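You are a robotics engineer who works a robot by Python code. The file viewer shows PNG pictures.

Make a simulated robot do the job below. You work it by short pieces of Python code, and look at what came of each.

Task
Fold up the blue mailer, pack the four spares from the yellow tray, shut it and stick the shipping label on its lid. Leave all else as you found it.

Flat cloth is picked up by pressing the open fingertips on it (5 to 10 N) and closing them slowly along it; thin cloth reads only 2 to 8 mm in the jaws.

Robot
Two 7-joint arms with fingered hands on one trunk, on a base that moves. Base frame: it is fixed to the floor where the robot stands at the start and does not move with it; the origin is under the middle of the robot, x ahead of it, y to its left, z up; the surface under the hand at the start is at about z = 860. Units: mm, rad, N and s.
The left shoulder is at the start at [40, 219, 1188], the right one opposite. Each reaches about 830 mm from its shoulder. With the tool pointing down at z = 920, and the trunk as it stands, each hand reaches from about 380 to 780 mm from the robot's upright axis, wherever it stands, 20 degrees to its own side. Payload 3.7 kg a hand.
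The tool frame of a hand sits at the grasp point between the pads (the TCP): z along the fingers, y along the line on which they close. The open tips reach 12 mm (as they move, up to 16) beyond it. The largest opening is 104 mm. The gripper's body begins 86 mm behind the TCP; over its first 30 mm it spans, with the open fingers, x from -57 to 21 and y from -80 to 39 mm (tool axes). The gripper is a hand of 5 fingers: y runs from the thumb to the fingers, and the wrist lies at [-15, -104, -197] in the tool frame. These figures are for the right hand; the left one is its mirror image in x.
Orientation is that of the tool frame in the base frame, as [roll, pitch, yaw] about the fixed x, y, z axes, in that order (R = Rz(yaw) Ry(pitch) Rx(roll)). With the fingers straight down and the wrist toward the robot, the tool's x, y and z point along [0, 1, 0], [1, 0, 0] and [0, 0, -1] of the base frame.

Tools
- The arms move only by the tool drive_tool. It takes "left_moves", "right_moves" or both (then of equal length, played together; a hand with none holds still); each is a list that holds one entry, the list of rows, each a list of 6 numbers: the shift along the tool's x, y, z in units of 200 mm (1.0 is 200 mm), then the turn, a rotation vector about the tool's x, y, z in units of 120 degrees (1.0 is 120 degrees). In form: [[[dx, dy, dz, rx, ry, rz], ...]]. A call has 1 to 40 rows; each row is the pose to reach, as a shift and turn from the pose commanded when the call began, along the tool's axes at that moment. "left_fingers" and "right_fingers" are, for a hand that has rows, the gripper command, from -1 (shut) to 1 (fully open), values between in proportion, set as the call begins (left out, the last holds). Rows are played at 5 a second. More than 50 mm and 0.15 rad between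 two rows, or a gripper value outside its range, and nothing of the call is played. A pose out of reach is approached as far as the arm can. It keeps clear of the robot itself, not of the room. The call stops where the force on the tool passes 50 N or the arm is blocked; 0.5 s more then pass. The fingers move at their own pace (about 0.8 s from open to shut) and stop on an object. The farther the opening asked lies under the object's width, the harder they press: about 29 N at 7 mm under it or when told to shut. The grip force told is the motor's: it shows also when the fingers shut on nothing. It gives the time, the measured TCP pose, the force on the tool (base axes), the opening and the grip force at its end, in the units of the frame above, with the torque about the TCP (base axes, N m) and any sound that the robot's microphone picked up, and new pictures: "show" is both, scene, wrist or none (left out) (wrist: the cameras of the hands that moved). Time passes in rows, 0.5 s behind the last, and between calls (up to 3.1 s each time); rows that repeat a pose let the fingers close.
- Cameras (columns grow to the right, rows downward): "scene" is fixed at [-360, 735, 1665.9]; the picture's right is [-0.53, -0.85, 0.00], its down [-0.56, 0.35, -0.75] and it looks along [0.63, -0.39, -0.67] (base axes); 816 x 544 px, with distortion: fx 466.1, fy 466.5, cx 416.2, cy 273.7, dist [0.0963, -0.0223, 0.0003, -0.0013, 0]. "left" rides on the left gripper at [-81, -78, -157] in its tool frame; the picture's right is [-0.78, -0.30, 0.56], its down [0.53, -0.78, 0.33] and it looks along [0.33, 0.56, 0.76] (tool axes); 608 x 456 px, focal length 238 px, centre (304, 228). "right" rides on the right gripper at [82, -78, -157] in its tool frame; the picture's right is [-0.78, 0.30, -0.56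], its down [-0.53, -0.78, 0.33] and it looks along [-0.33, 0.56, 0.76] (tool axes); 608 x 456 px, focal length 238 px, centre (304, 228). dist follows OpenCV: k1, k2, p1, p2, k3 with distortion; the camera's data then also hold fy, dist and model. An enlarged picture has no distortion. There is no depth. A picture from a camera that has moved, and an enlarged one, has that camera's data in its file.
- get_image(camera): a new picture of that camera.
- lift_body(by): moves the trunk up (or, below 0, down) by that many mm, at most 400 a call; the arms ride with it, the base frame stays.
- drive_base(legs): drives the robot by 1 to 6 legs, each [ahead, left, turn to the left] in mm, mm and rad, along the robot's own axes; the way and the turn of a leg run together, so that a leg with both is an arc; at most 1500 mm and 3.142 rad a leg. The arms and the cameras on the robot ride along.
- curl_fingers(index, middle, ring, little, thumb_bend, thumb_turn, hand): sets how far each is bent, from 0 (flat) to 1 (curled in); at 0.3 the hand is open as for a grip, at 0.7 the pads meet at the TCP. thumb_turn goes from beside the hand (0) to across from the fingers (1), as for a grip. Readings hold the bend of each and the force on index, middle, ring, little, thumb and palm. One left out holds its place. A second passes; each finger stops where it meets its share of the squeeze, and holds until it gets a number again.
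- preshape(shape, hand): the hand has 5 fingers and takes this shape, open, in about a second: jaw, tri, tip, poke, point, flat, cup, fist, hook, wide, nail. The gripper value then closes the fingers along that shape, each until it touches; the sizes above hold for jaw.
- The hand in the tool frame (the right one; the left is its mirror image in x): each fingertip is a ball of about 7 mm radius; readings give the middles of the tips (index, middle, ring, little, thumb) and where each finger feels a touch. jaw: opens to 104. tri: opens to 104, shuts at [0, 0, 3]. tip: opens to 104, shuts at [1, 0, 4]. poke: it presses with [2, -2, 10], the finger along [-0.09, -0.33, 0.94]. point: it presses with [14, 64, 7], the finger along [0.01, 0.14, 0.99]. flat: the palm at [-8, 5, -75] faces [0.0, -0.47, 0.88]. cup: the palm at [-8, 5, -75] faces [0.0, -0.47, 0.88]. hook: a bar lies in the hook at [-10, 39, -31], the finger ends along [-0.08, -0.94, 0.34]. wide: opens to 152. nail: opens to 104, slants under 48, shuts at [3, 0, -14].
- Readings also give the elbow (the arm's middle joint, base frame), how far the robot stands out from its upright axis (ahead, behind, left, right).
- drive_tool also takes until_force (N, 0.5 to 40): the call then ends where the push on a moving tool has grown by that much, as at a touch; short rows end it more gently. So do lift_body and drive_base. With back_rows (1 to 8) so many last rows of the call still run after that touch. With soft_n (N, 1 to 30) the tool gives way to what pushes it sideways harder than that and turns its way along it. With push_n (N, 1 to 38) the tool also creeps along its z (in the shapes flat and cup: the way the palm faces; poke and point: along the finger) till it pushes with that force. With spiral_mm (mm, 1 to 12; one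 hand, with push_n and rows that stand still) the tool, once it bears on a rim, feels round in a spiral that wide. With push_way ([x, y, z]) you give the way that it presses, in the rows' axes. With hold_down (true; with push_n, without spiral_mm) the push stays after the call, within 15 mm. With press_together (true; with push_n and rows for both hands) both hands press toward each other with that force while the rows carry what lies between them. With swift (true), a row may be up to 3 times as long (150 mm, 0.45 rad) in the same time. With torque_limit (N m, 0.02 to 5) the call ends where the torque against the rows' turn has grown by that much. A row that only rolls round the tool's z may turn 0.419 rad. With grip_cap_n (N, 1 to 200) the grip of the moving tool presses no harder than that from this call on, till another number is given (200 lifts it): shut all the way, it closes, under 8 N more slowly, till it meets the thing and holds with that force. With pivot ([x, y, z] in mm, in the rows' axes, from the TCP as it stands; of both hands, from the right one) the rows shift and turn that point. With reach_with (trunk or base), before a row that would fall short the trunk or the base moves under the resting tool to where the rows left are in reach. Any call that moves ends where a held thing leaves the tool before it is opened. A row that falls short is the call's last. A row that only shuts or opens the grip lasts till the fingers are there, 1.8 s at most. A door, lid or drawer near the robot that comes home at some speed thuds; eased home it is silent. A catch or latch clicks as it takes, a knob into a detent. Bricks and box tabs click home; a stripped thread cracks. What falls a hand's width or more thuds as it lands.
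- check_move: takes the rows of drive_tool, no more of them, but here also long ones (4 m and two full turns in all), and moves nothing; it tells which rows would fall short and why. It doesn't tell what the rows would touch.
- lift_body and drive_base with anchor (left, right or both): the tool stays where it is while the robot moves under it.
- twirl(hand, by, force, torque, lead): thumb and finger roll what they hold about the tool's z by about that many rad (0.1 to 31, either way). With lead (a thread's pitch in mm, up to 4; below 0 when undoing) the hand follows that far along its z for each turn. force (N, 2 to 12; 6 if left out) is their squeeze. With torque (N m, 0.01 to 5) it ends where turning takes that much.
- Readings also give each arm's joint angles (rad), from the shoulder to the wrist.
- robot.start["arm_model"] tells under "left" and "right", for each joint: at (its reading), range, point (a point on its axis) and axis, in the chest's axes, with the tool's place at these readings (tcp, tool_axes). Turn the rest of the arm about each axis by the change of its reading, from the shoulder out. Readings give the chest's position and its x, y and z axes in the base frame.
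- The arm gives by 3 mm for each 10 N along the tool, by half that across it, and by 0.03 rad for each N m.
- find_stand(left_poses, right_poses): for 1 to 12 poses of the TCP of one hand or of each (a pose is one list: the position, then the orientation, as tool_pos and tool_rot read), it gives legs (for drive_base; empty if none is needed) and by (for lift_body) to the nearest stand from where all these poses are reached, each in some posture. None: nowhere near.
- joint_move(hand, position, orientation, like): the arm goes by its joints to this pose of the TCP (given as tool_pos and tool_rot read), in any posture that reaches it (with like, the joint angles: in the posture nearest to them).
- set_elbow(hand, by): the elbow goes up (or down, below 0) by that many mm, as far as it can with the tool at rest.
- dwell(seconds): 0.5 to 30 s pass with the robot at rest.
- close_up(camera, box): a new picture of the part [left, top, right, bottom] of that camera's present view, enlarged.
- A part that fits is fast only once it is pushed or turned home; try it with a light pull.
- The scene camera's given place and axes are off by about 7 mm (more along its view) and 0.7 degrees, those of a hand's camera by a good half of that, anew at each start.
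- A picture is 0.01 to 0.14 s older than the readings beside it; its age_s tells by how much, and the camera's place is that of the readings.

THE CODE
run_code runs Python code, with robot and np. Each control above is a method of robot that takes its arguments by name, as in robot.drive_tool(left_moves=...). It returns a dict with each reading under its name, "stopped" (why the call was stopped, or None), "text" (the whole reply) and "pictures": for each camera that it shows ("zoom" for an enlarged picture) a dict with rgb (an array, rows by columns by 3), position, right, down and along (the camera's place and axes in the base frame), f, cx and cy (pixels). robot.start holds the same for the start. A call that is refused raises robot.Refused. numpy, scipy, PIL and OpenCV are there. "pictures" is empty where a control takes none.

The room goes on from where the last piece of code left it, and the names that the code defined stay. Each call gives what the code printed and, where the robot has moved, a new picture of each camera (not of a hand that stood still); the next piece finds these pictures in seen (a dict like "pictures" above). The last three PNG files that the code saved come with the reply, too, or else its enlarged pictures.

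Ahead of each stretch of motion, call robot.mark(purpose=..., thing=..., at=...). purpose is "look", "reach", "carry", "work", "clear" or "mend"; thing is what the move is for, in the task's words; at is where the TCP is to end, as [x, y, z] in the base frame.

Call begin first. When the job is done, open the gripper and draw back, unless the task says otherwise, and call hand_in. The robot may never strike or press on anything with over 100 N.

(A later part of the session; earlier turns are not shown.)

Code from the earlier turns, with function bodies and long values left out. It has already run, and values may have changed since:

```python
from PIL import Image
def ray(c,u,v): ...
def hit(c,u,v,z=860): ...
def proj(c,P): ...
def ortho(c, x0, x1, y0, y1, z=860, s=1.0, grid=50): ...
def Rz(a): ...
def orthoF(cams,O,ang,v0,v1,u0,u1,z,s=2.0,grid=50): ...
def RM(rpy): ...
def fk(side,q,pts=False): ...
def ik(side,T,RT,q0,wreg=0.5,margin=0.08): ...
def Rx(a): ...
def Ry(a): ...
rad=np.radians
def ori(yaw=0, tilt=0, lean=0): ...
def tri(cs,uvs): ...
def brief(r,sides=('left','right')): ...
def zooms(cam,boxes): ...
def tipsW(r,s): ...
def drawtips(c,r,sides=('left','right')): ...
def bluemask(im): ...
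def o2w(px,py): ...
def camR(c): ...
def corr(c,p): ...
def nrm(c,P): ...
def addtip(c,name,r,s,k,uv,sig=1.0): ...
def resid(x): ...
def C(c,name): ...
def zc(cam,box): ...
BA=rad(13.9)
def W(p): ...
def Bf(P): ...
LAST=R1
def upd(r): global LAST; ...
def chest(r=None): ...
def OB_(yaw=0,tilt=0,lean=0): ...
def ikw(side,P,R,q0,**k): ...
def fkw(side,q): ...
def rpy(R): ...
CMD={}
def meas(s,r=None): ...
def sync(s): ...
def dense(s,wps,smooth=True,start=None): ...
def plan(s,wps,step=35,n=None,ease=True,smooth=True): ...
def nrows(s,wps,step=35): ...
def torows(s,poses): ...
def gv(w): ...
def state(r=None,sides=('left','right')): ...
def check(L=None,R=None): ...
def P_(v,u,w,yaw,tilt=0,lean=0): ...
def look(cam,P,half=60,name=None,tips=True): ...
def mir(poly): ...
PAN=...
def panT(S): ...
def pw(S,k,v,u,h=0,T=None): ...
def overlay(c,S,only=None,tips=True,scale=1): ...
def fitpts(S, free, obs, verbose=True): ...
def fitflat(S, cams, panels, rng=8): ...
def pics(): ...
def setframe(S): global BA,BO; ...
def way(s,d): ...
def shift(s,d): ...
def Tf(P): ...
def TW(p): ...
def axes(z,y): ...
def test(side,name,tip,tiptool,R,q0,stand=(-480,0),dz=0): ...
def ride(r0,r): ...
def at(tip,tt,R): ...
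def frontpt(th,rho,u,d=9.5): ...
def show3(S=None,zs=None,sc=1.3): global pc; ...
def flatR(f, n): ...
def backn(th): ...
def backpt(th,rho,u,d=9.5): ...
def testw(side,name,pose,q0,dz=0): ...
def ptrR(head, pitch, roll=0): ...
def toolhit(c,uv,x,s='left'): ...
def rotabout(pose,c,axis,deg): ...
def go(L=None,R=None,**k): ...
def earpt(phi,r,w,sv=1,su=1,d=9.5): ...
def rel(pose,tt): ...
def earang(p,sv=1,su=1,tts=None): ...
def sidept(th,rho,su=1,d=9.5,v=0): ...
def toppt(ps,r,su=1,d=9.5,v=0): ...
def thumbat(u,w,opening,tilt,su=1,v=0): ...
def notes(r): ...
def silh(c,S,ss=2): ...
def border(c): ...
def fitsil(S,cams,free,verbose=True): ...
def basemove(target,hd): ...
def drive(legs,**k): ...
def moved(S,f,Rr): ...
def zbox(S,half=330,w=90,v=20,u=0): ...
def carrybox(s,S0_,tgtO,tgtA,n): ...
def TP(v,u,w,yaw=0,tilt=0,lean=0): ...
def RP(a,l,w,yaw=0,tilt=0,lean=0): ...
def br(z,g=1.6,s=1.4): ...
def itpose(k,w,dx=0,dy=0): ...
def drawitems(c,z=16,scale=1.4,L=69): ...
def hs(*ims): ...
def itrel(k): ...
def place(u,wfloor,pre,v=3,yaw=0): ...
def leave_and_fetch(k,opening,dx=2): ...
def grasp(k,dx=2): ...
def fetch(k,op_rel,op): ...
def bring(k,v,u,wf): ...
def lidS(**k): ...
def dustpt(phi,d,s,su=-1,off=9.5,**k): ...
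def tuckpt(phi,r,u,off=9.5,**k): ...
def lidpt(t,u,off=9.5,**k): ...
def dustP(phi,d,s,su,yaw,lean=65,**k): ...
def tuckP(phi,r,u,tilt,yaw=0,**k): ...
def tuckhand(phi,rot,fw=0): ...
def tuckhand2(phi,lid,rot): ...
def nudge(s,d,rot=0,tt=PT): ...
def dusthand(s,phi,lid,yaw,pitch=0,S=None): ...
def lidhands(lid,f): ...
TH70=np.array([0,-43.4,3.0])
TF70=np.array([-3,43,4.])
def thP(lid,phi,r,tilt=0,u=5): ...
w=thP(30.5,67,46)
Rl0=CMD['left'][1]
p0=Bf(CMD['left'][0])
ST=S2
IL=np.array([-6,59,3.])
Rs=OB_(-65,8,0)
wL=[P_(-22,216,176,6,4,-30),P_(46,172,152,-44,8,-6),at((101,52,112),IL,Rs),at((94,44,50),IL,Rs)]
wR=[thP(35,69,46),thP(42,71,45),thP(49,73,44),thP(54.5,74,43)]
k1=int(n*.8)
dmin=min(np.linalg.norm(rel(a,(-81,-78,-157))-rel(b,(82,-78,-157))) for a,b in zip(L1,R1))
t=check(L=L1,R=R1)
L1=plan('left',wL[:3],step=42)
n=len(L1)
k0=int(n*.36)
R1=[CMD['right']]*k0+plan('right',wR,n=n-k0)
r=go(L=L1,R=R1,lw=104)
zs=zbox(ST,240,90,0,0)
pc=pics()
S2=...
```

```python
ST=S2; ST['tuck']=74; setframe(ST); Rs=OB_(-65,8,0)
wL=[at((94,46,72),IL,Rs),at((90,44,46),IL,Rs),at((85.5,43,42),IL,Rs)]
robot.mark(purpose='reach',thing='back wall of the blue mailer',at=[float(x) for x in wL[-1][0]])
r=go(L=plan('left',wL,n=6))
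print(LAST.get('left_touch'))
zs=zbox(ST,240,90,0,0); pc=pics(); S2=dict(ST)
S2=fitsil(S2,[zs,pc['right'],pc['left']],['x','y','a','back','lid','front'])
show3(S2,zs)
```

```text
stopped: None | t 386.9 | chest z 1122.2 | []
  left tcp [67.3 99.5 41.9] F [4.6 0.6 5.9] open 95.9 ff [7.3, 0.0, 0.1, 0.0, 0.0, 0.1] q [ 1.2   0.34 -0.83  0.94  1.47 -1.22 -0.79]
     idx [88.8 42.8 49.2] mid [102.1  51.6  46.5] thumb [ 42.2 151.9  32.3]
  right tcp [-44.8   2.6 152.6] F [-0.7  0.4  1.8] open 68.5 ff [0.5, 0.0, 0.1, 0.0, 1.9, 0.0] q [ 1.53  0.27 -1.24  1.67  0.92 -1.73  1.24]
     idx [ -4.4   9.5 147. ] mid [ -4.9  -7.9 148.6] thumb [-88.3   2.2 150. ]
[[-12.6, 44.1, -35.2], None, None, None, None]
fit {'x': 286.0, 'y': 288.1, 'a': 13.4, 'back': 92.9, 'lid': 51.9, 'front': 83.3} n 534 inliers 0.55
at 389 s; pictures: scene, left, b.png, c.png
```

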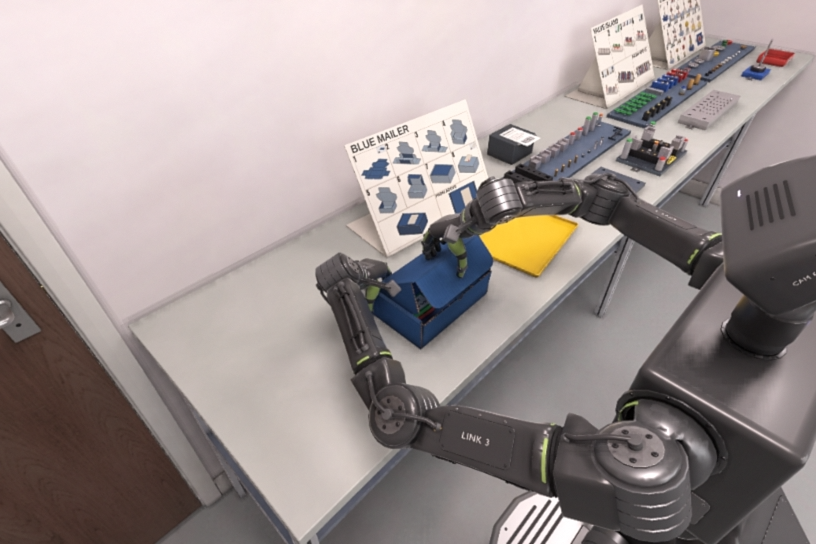

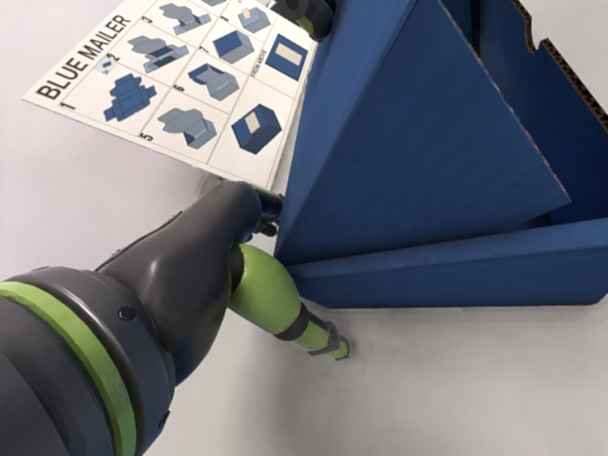

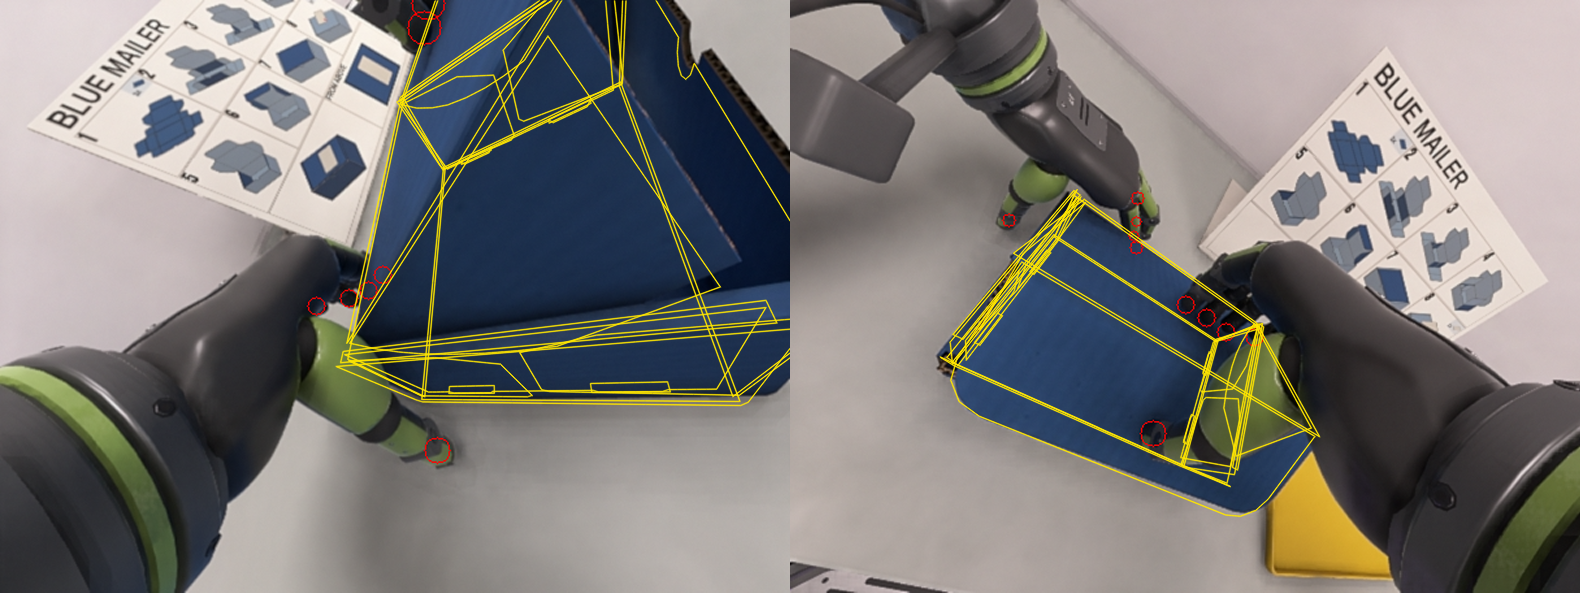

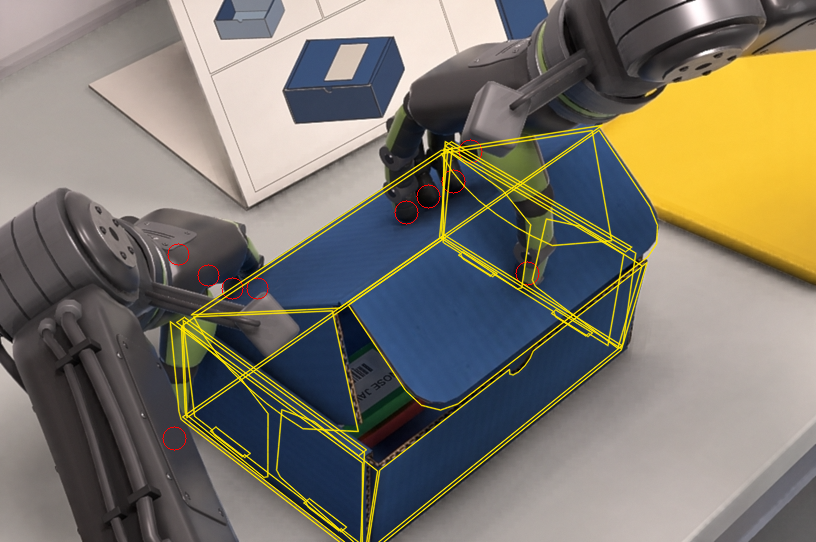

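```python
S2=dict(ST); O=W((-6,0,0)); S2['x'],S2['y']=O[:2]; S2['a']+=0.8; S2.update(back=92,lid=53,front=85.5,tuck=72)
for i in range(3): S2=fitsil(S2,[zs,pc['right'],pc['left']],['x','y','a','back','lid','front','tuck'])
show3(S2,zs)
z1=look('scene',pw(S2,'base',-75,100,100),75); Image.fromarray(overlay(z1,S2,scale=1.5,only=['tuck','front','outL','strL','lid'])).save('a.png')
```

```text
fit {'x': 281.9, 'y': 287.3, 'a': 14.4, 'back': 90.5, 'lid': 53.0, 'front': 86.0, 'tuck': 75.8} n 441 inliers 0.46
fit {'x': 281.7, 'y': 287.1, 'a': 14.2, 'back': 90.3, 'lid': 53.1, 'front': 86.4, 'tuck': 75.8} n 441 inliers 0.43
fit {'x': 281.7, 'y': 287.3, 'a': 14.4, 'back': 90.6, 'lid': 52.6, 'front': 86.1, 'tuck': 76.1} n 441 inliers 0.46
at 392 s; pictures: b.png, c.png, a.png
```

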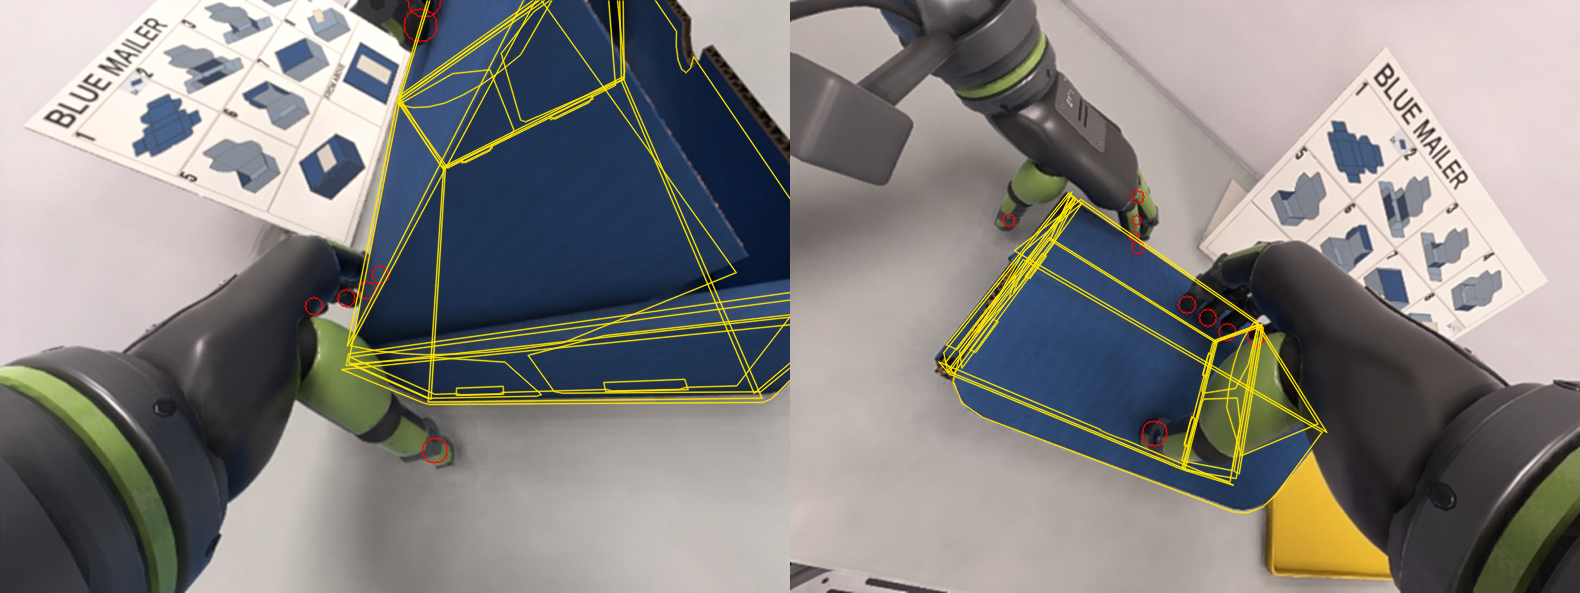

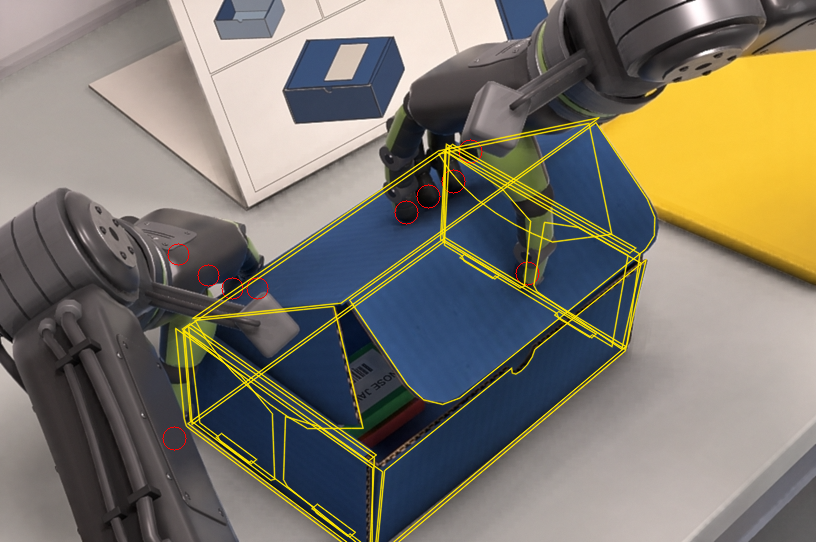

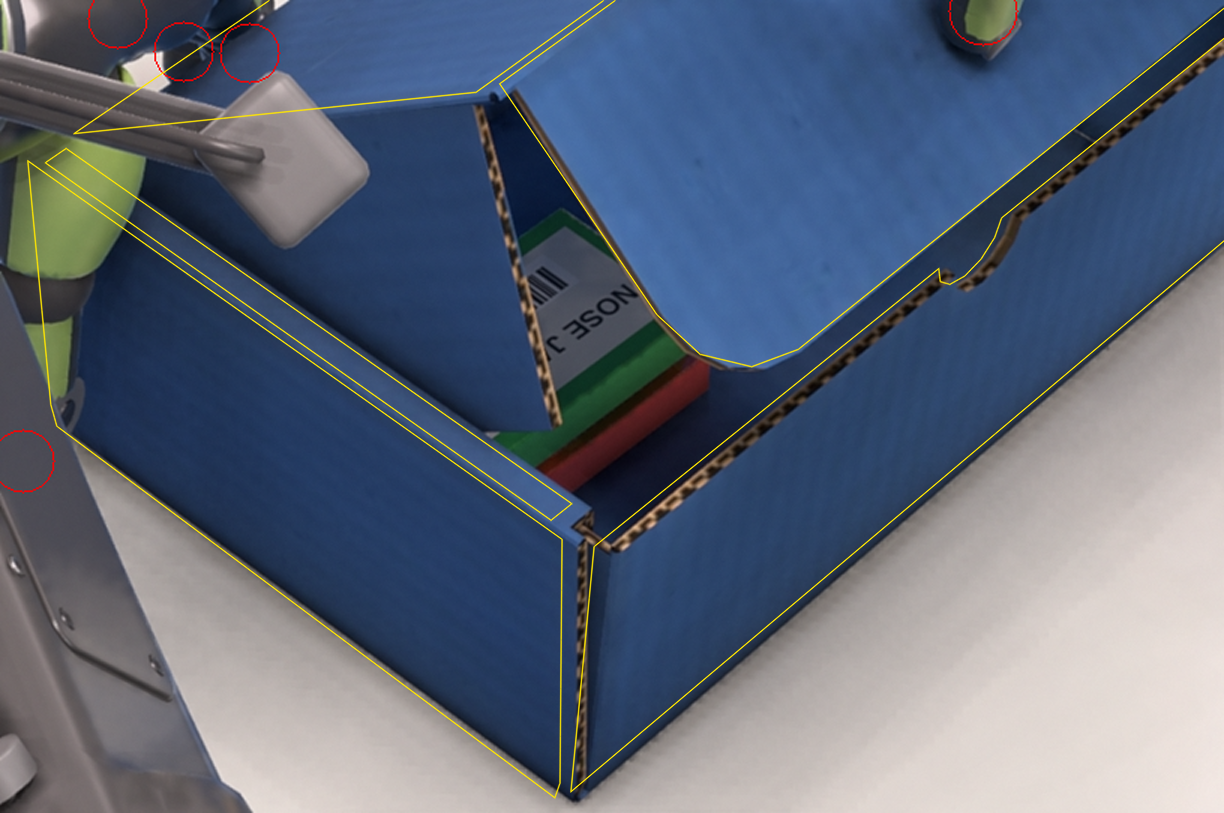

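```python
ST=S2; setframe(ST); state()
T=panT(ST); Rt,tt=T['tuck']; P,R=meas('right'); th=P+R@np.array(LAST['right_fingertips'][4]); q=Rt.T@(th-tt)-[307,0,0]; print('thumb on tuck',np.round(q,1))
r0=q[0]
def thP2(lid,phi,r,tilt,u=None,off=9.0): return at(tuckpt(phi,r,q[1] if u is None else u,off,lid=lid),TH70,OB_(0,tilt,0))
wR=[thP2(53.6,82,r0-1,2),thP2(54.8,90,r0-2,4.5),thP2(56,99,r0-3,7)]
for w,l in zip(wR,(53.6,54.8,56)):
    f=W(rel(w,TF70)); Rt,tt=panT(lidS(lid=l))['lid']; print(np.round(Bf(w[0]),1),np.round(rel(w,TH70),1),'fingers over lid',np.round(Rt.T@(f-tt),1))
print(np.round(Bf(CMD['right'][0]),1))
R1=plan('right',wR,n=6); t=check(R=R1)
if 'every row' in t:
    robot.mark(purpose='work',thing="lid's tuck flap",at=[float(x) for x in wR[-1][0]])
    r=go(R=R1); print(LAST.get('right_touch'),LAST.get('left_touch'))
    zs=zbox(ST,240,90,0,0); pc=pics(); S2=lidS(lid=55,tuck=96)
    for i in range(2): S2=fitsil(S2,[zs,pc['right'],pc['left']],['x','y','a','back','lid','front','tuck'])
    show3(S2,zs)
    z1=look('scene',pw(S2,'base',-75,90,100),75); z2=look('right',pw(S2,'base',-80,60,85),70)
    Image.fromarray(hs(z1['rgb'],br(z2,1.3,1.2))).save('a.png')
```

```text
stopped: None | t 386.9 | chest z 1122.2 | []
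  left tcp [74.5 96.  41.9] F [4.7 0.5 5.9] open 95.9 ff [7.3, 0.0, 0.1, 0.0, 0.0, 0.1] q [ 1.2   0.34 -0.83  0.94  1.47 -1.22 -0.79]
     idx [94.3 38.7 49.2] mid [107.9  47.1  46.5] thumb [ 51.  149.1  32.3]
  right tcp [-40.4   2.5 152.6] F [-0.7  0.4  1.8] open 68.5 ff [0.5, 0.0, 0.1, 0.0, 1.9, 0.0] q [ 1.53  0.27 -1.24  1.67  0.92 -1.73  1.24]
     idx [  0.2   8.2 147. ] mid [ -0.9  -9.2 148.6] thumb [-83.9   3.4 150. ]
thumb on tuck [44.6  3.4 -8. ]
[-39.2   3.4 149.2] [-82.5   3.4 144.7] fingers over lid [253.1   0.4 -10.2]
[-36.2   3.4 143.8] [-79.2   3.4 137.4] fingers over lid [248.3   0.4 -11.1]
[-32.1   3.4 138.9] [-74.8   3.4 130.6] fingers over lid [242.9   0.4 -12.7]
[-40.3   5.  150.7]
every row is in reach
right fingertips at the last pose, as now bent (base frame): [[290.0, 297.0, 1001.0], [294.0, 281.0, 1002.0], [298.0, 265.0, 1006.0], [299.0, 250.0, 1018.0], [210.0, 271.0, 992.0]]
stopped: None | t 395.9 | chest z 1122.1 | []
  left tcp [73.2 95.9 37. ] F [2.3 0.4 0.7] open 95.4 ff [2.7, 0.0, 0.0, 0.0, 0.0, 0.0] q [ 1.2   0.34 -0.84  0.94  1.46 -1.23 -0.79]
     idx [89.3 46.3 39.4] mid [106.3  46.6  41.1] thumb [ 50.  149.1  28. ]
  right tcp [-33.3   2.8 140.7] F [-4.2  0.5  1.8] open 68.2 ff [0.0, 0.0, 0.0, 0.0, 4.2, 0.0] q [ 1.5   0.31 -1.28  1.75  0.79 -1.67  1.27]
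     idx [  7.8   8.3 141.2] mid [  8.9  -8.2 141.2] thumb [-76.2   2.5 133. ]
[None, None, None, None, [0.8, -39.1, 6.2]] [[-14.0, 39.9, -38.8], None, None, None, None]
fit {'x': 280.7, 'y': 285.8, 'a': 15.2, 'back': 91.8, 'lid': 51.5, 'front': 85.8, 'tuck': 98.3} n 494 inliers 0.45
fit {'x': 281.5, 'y': 285.9, 'a': 14.9, 'back': 92.3, 'lid': 44.9, 'front': 85.7, 'tuck': 94.8} n 494 inliers 0.42
at 399 s; pictures: scene, right, b.png, c.png, a.png
```

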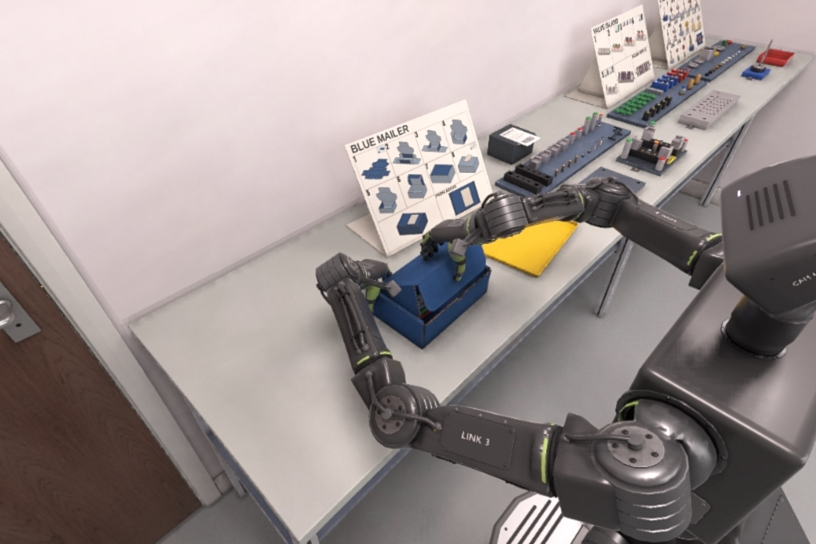

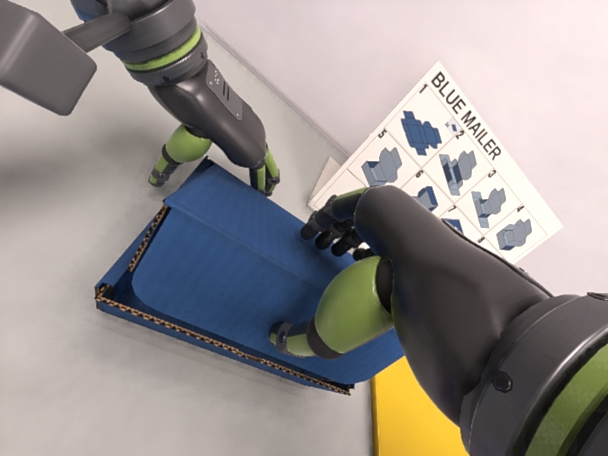

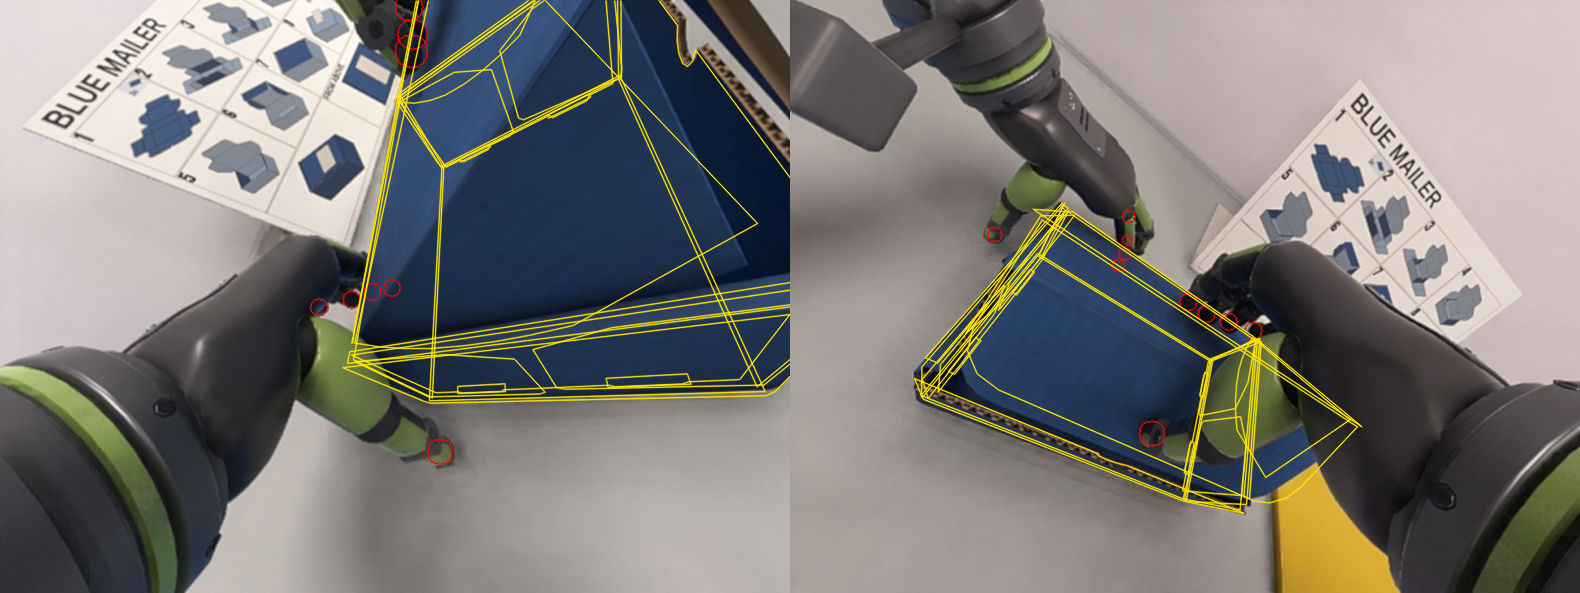

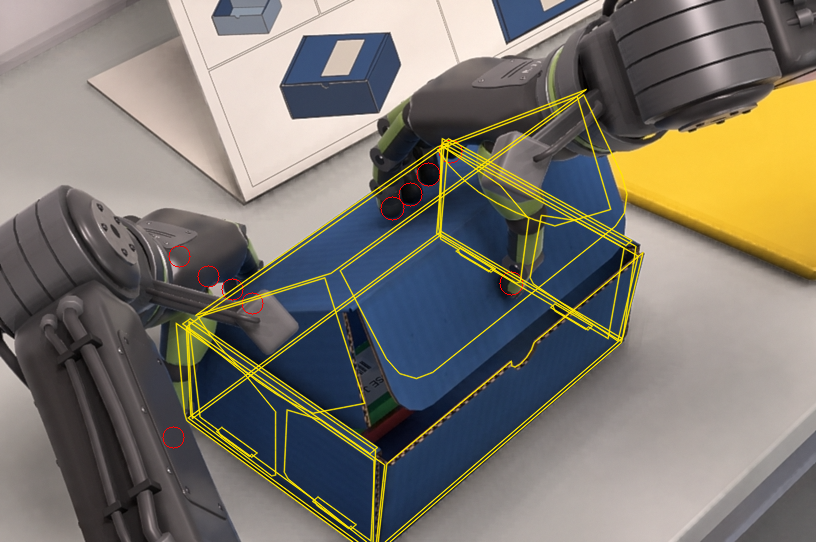

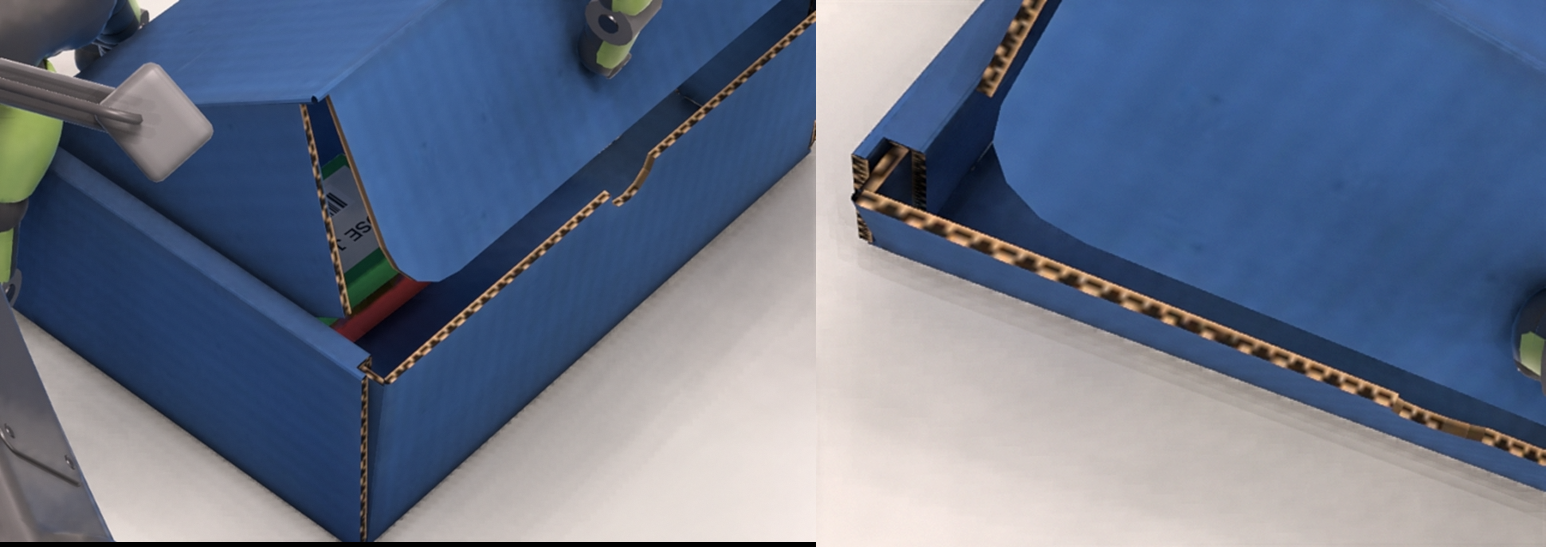

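```python
import inspect
state()
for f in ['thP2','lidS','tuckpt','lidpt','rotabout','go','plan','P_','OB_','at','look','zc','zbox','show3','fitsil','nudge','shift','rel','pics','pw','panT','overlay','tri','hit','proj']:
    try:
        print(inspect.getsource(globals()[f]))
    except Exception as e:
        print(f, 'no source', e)
print(ST)
print(PAN)
```

```text
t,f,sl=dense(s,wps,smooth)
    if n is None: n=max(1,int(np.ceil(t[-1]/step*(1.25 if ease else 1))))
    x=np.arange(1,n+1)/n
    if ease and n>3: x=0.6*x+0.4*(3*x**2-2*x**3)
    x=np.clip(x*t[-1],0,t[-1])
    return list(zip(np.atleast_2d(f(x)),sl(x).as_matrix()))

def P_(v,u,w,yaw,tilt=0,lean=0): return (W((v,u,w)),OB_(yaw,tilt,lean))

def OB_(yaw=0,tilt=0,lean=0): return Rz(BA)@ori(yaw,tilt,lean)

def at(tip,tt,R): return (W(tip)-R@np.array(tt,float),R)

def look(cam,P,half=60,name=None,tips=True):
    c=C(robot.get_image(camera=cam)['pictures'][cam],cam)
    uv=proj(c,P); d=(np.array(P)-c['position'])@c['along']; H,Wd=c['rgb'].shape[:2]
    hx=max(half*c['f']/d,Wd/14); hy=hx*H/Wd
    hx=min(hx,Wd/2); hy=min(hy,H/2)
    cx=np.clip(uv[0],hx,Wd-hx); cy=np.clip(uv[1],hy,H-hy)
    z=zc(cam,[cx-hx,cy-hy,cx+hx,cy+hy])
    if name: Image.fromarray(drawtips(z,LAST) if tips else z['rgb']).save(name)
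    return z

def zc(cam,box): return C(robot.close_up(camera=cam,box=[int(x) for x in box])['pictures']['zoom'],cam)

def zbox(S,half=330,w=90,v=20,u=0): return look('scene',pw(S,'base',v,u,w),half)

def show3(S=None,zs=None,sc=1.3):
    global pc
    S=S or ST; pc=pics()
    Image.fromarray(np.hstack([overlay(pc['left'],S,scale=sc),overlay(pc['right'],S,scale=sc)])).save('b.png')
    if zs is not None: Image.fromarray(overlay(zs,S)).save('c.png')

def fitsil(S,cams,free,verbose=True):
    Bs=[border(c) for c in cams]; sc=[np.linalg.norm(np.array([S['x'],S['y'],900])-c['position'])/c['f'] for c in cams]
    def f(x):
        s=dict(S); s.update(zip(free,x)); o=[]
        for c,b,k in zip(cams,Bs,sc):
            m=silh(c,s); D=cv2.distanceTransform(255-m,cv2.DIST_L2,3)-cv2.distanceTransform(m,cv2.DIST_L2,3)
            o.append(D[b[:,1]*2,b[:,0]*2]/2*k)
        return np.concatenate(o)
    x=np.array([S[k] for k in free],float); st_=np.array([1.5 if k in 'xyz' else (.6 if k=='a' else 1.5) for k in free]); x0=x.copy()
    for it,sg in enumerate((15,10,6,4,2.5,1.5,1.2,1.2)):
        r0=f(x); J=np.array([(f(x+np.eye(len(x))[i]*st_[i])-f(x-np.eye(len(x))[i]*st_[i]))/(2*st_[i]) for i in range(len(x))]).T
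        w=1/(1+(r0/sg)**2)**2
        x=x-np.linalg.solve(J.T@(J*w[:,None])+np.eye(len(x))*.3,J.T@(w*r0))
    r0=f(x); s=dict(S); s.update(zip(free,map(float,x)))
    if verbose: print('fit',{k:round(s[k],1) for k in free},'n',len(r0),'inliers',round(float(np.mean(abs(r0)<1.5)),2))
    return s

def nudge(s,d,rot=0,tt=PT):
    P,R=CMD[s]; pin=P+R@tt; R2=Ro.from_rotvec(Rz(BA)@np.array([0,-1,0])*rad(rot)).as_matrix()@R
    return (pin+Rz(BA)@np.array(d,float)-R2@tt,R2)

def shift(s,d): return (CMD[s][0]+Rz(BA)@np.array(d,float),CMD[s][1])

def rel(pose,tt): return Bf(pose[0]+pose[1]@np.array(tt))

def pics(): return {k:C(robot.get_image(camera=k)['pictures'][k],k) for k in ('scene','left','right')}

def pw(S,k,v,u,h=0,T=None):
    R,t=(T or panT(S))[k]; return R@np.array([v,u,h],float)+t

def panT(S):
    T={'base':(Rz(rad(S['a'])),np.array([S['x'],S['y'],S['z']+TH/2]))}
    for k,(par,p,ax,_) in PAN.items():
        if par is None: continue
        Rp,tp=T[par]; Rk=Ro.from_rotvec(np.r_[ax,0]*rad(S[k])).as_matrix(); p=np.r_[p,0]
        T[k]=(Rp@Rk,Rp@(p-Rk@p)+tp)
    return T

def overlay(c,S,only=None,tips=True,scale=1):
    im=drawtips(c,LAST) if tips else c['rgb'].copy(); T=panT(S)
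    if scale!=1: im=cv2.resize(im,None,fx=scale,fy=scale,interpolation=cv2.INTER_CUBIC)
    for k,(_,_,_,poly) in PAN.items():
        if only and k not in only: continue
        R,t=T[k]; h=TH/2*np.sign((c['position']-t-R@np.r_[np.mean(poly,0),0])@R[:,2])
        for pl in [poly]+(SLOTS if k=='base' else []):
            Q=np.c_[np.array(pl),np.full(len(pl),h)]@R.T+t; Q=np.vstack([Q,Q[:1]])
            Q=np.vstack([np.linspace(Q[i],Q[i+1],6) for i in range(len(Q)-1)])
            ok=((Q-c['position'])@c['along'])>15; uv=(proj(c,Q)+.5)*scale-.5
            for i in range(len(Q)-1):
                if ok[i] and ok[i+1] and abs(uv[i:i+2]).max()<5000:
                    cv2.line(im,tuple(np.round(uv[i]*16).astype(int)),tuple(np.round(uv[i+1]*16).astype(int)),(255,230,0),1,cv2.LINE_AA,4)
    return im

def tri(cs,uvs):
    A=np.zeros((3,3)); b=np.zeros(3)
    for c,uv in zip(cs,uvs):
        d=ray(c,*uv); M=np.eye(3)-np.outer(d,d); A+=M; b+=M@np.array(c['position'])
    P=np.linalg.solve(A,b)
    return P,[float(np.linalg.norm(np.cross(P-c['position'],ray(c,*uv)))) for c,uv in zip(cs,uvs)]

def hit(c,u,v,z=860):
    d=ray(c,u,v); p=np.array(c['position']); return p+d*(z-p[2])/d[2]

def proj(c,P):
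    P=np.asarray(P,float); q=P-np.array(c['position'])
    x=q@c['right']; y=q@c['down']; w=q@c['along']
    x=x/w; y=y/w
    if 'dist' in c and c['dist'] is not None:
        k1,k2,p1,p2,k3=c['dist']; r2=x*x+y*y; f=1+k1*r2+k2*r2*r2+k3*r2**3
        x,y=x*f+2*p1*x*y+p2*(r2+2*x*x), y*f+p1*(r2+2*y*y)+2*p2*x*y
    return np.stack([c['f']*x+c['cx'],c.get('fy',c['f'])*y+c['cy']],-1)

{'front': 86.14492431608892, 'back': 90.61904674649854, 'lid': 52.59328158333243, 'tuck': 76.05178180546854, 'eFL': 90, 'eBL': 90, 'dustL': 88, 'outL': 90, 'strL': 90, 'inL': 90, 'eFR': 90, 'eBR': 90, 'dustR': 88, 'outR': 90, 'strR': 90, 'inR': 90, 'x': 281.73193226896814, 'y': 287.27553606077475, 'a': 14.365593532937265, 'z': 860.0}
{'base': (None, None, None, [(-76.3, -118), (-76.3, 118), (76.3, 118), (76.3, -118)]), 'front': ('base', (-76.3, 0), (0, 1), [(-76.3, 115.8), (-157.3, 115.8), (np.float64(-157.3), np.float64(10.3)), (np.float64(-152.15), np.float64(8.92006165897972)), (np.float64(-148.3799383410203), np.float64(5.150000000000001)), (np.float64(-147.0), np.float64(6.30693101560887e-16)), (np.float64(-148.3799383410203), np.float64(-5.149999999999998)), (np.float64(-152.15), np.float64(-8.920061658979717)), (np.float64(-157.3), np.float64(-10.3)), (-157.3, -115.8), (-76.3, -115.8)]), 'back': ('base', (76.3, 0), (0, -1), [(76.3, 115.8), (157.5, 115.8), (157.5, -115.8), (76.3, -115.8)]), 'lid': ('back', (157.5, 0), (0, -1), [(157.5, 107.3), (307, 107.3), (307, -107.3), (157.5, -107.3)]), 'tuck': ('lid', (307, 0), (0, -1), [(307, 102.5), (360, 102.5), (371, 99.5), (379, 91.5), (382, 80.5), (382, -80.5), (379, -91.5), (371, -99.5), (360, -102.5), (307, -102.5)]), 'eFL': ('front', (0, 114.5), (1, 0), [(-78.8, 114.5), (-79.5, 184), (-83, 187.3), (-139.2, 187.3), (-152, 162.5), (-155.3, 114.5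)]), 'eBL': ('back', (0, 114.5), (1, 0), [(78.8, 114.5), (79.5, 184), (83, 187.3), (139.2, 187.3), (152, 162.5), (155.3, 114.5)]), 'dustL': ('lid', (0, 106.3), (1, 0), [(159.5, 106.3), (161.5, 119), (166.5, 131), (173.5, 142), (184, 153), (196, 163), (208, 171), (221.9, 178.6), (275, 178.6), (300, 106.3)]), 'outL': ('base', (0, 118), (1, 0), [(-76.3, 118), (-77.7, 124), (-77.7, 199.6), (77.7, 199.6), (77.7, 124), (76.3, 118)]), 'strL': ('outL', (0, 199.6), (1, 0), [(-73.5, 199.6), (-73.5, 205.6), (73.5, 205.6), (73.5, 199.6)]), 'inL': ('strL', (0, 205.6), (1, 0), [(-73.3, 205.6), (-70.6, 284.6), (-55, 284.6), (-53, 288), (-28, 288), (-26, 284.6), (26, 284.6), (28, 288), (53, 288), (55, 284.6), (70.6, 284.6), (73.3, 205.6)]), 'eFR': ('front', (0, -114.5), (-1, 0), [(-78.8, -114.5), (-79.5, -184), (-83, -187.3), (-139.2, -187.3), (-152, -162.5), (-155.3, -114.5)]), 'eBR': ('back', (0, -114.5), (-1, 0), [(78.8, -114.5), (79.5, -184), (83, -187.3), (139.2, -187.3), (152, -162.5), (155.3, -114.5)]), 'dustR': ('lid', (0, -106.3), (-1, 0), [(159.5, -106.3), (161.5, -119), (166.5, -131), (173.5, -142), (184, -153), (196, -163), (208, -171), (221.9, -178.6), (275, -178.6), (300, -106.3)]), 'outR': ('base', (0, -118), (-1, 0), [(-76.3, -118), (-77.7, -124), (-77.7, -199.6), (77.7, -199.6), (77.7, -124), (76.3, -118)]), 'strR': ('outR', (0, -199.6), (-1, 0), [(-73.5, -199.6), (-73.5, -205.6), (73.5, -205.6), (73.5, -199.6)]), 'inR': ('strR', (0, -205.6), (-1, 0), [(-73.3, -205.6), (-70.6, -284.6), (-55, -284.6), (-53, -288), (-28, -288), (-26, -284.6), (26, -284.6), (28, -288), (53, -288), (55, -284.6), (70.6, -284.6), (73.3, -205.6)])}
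at 399 s; pictures: none, as the robot has not moved
```

```python
state()
pc=pics()
Image.fromarray(pc['scene']['rgb']).save('a.png')
Image.fromarray(np.hstack([pc['left']['rgb'],pc['right']['rgb']])).save('b.png')
zs=zbox(ST,half=260)
Image.fromarray(zs['rgb']).save('c.png')
```

```text
stopped: None | t 395.9 | chest z 1122.1 | []
  left tcp [73.2 95.9 37. ] F [2.3 0.4 0.7] open 95.4 ff [2.7, 0.0, 0.0, 0.0, 0.0, 0.0] q [ 1.2   0.34 -0.84  0.94  1.46 -1.23 -0.79]
     idx [89.3 46.3 39.4] mid [106.3  46.6  41.1] thumb [ 50.  149.1  28. ]
  right tcp [-33.3   2.8 140.7] F [-4.2  0.5  1.8] open 68.2 ff [0.0, 0.0, 0.0, 0.0, 4.2, 0.0] q [ 1.5   0.31 -1.28  1.75  0.79 -1.67  1.27]
     idx [  7.8   8.3 141.2] mid [  8.9  -8.2 141.2] thumb [-76.2   2.5 133. ]
at 402 s; pictures: a.png, b.png, c.png
```

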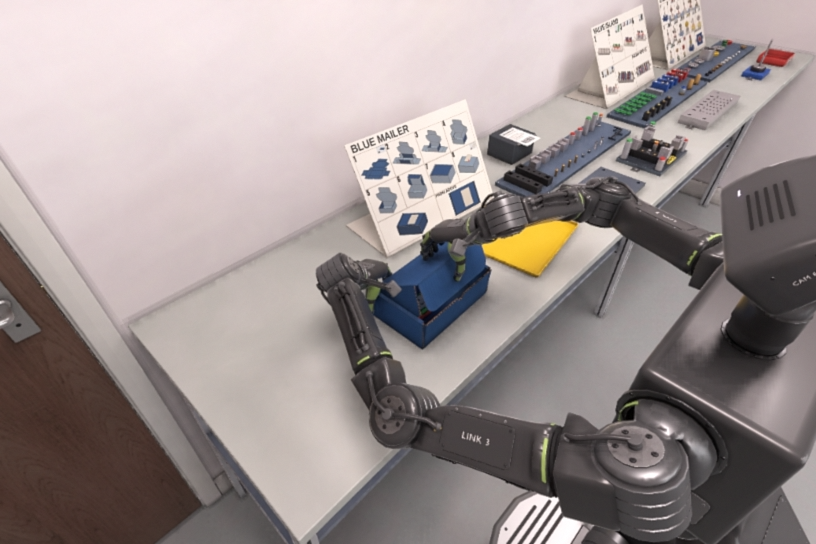

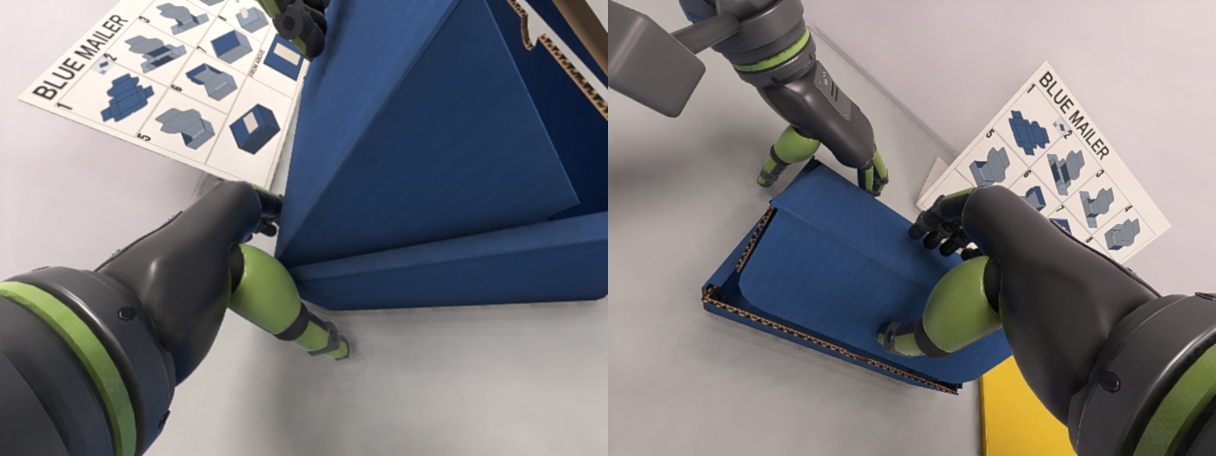

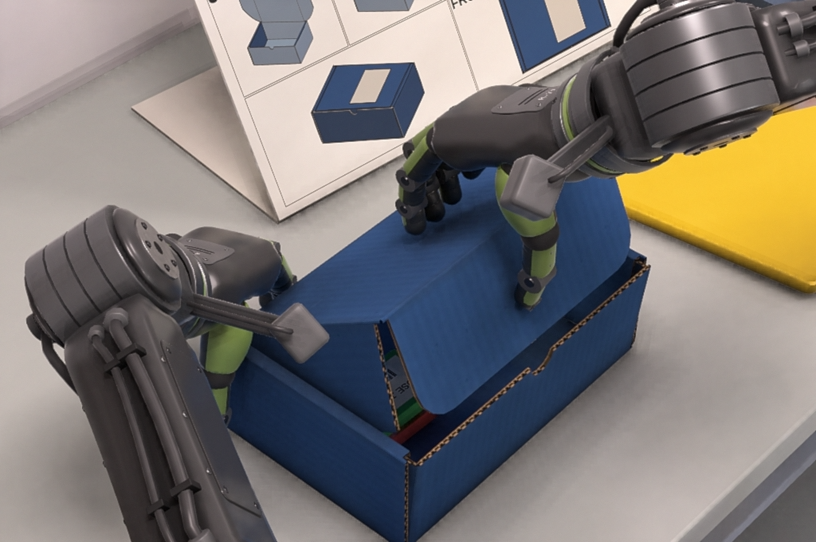

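```python
S3=lidS(lid=54,tuck=98)
zr=zc('right',[60,150,400,405]); zl=zc('left',[330,0,608,330]); zs=zbox(ST,half=190,w=80,v=0)
Image.fromarray(overlay(zr,S3,only=['front','lid','tuck','outL','outR','back'])).save('a.png')
Image.fromarray(overlay(zl,S3,only=['front','lid','tuck','outL','dustL','back'])).save('b.png')
Image.fromarray(overlay(zs,S3,only=['front','lid','tuck','outL','outR','back'])).save('c.png')
print(zr['rgb'].shape,zl['rgb'].shape,zs['rgb'].shape)
```

```text
(456, 608, 3) (456, 608, 3) (542, 816, 3)
at 404 s; pictures: a.png, b.png, c.png
```

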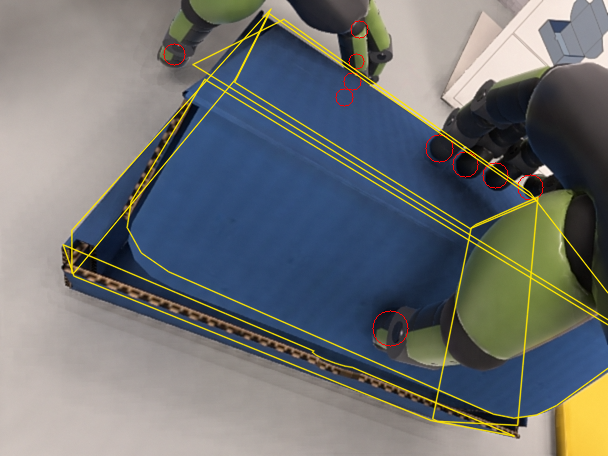

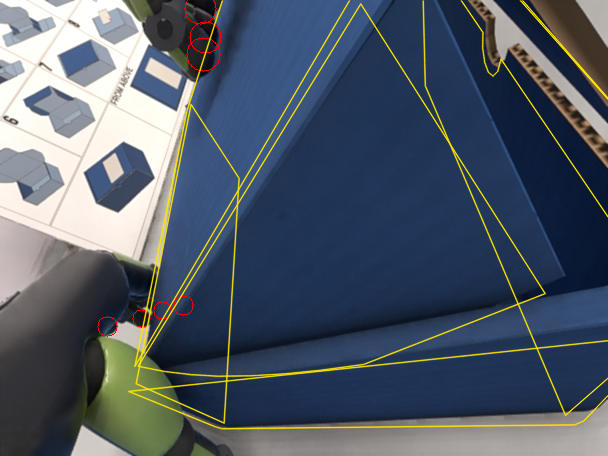

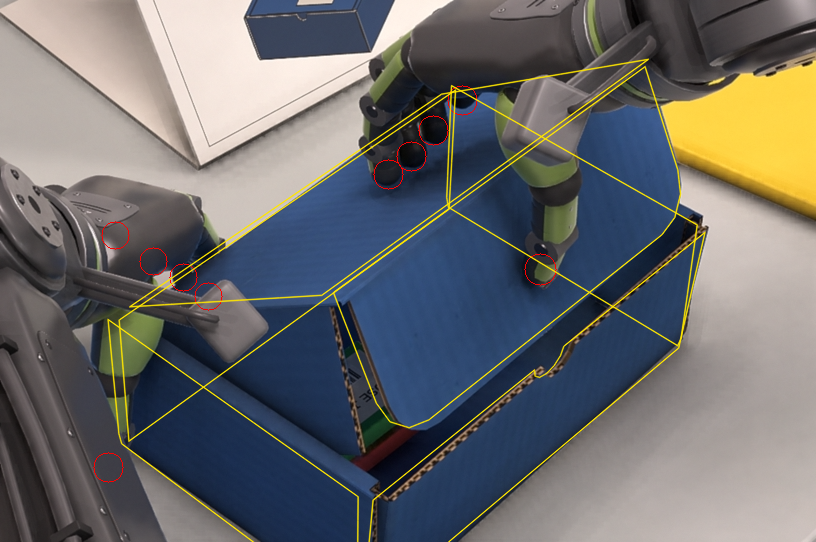

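```python
HG=W((74.5,0,82.5))
p=rotabout(CMD['right'],HG,(0,-1,0),5.0)
n=np.array([np.cos(rad(23)),0,-np.sin(rad(23))])
p=(p[0]+Rz(BA)@(n*4.5),p[1])
print(rel(p,TH70),rel(p,TF70))
robot.mark(purpose='work',thing='blue mailer lid and tuck flap',at=[float(x) for x in p[0]])
r=go(R=plan('right',[p],n=4))
zr=zc('right',[60,150,400,405]); zs=zbox(ST,half=190,w=80,v=0); zl=zc('left',[330,0,608,330])
Image.fromarray(zr['rgb']).save('a.png'); Image.fromarray(zl['rgb']).save('b.png'); Image.fromarray(zs['rgb']).save('c.png')
```

```text
[-74.25945802   3.37808069 115.6366028 ] [ 10.46040638   0.37808069 132.62202529]
stopped: None | t 405.5 | chest z 1122.1 | []
  left tcp [73.2 95.6 36.7] F [ 2.2 -0.   0.7] open 94.9 ff [2.1, 0.0, 0.0, 0.0, 0.0, 0.0] q [ 1.2   0.34 -0.84  0.94  1.46 -1.23 -0.79]
     idx [87.  45.9 38.6] mid [106.2  46.3  40.7] thumb [ 50.  148.9  27.8]
  right tcp [-32.7   1.9 130.4] F [-3.9 -0.   3.3] open 69.3 ff [0.1, 0.0, 0.0, 0.0, 3.4, 0.0] q [ 1.47  0.33 -1.32  1.82  0.68 -1.65  1.33]
     idx [  8.2   7.2 134.6] mid [  9.3  -9.3 134.6] thumb [-74.3   1.2 119.8]
at 406 s; pictures: scene, right, a.png, b.png, c.png
```

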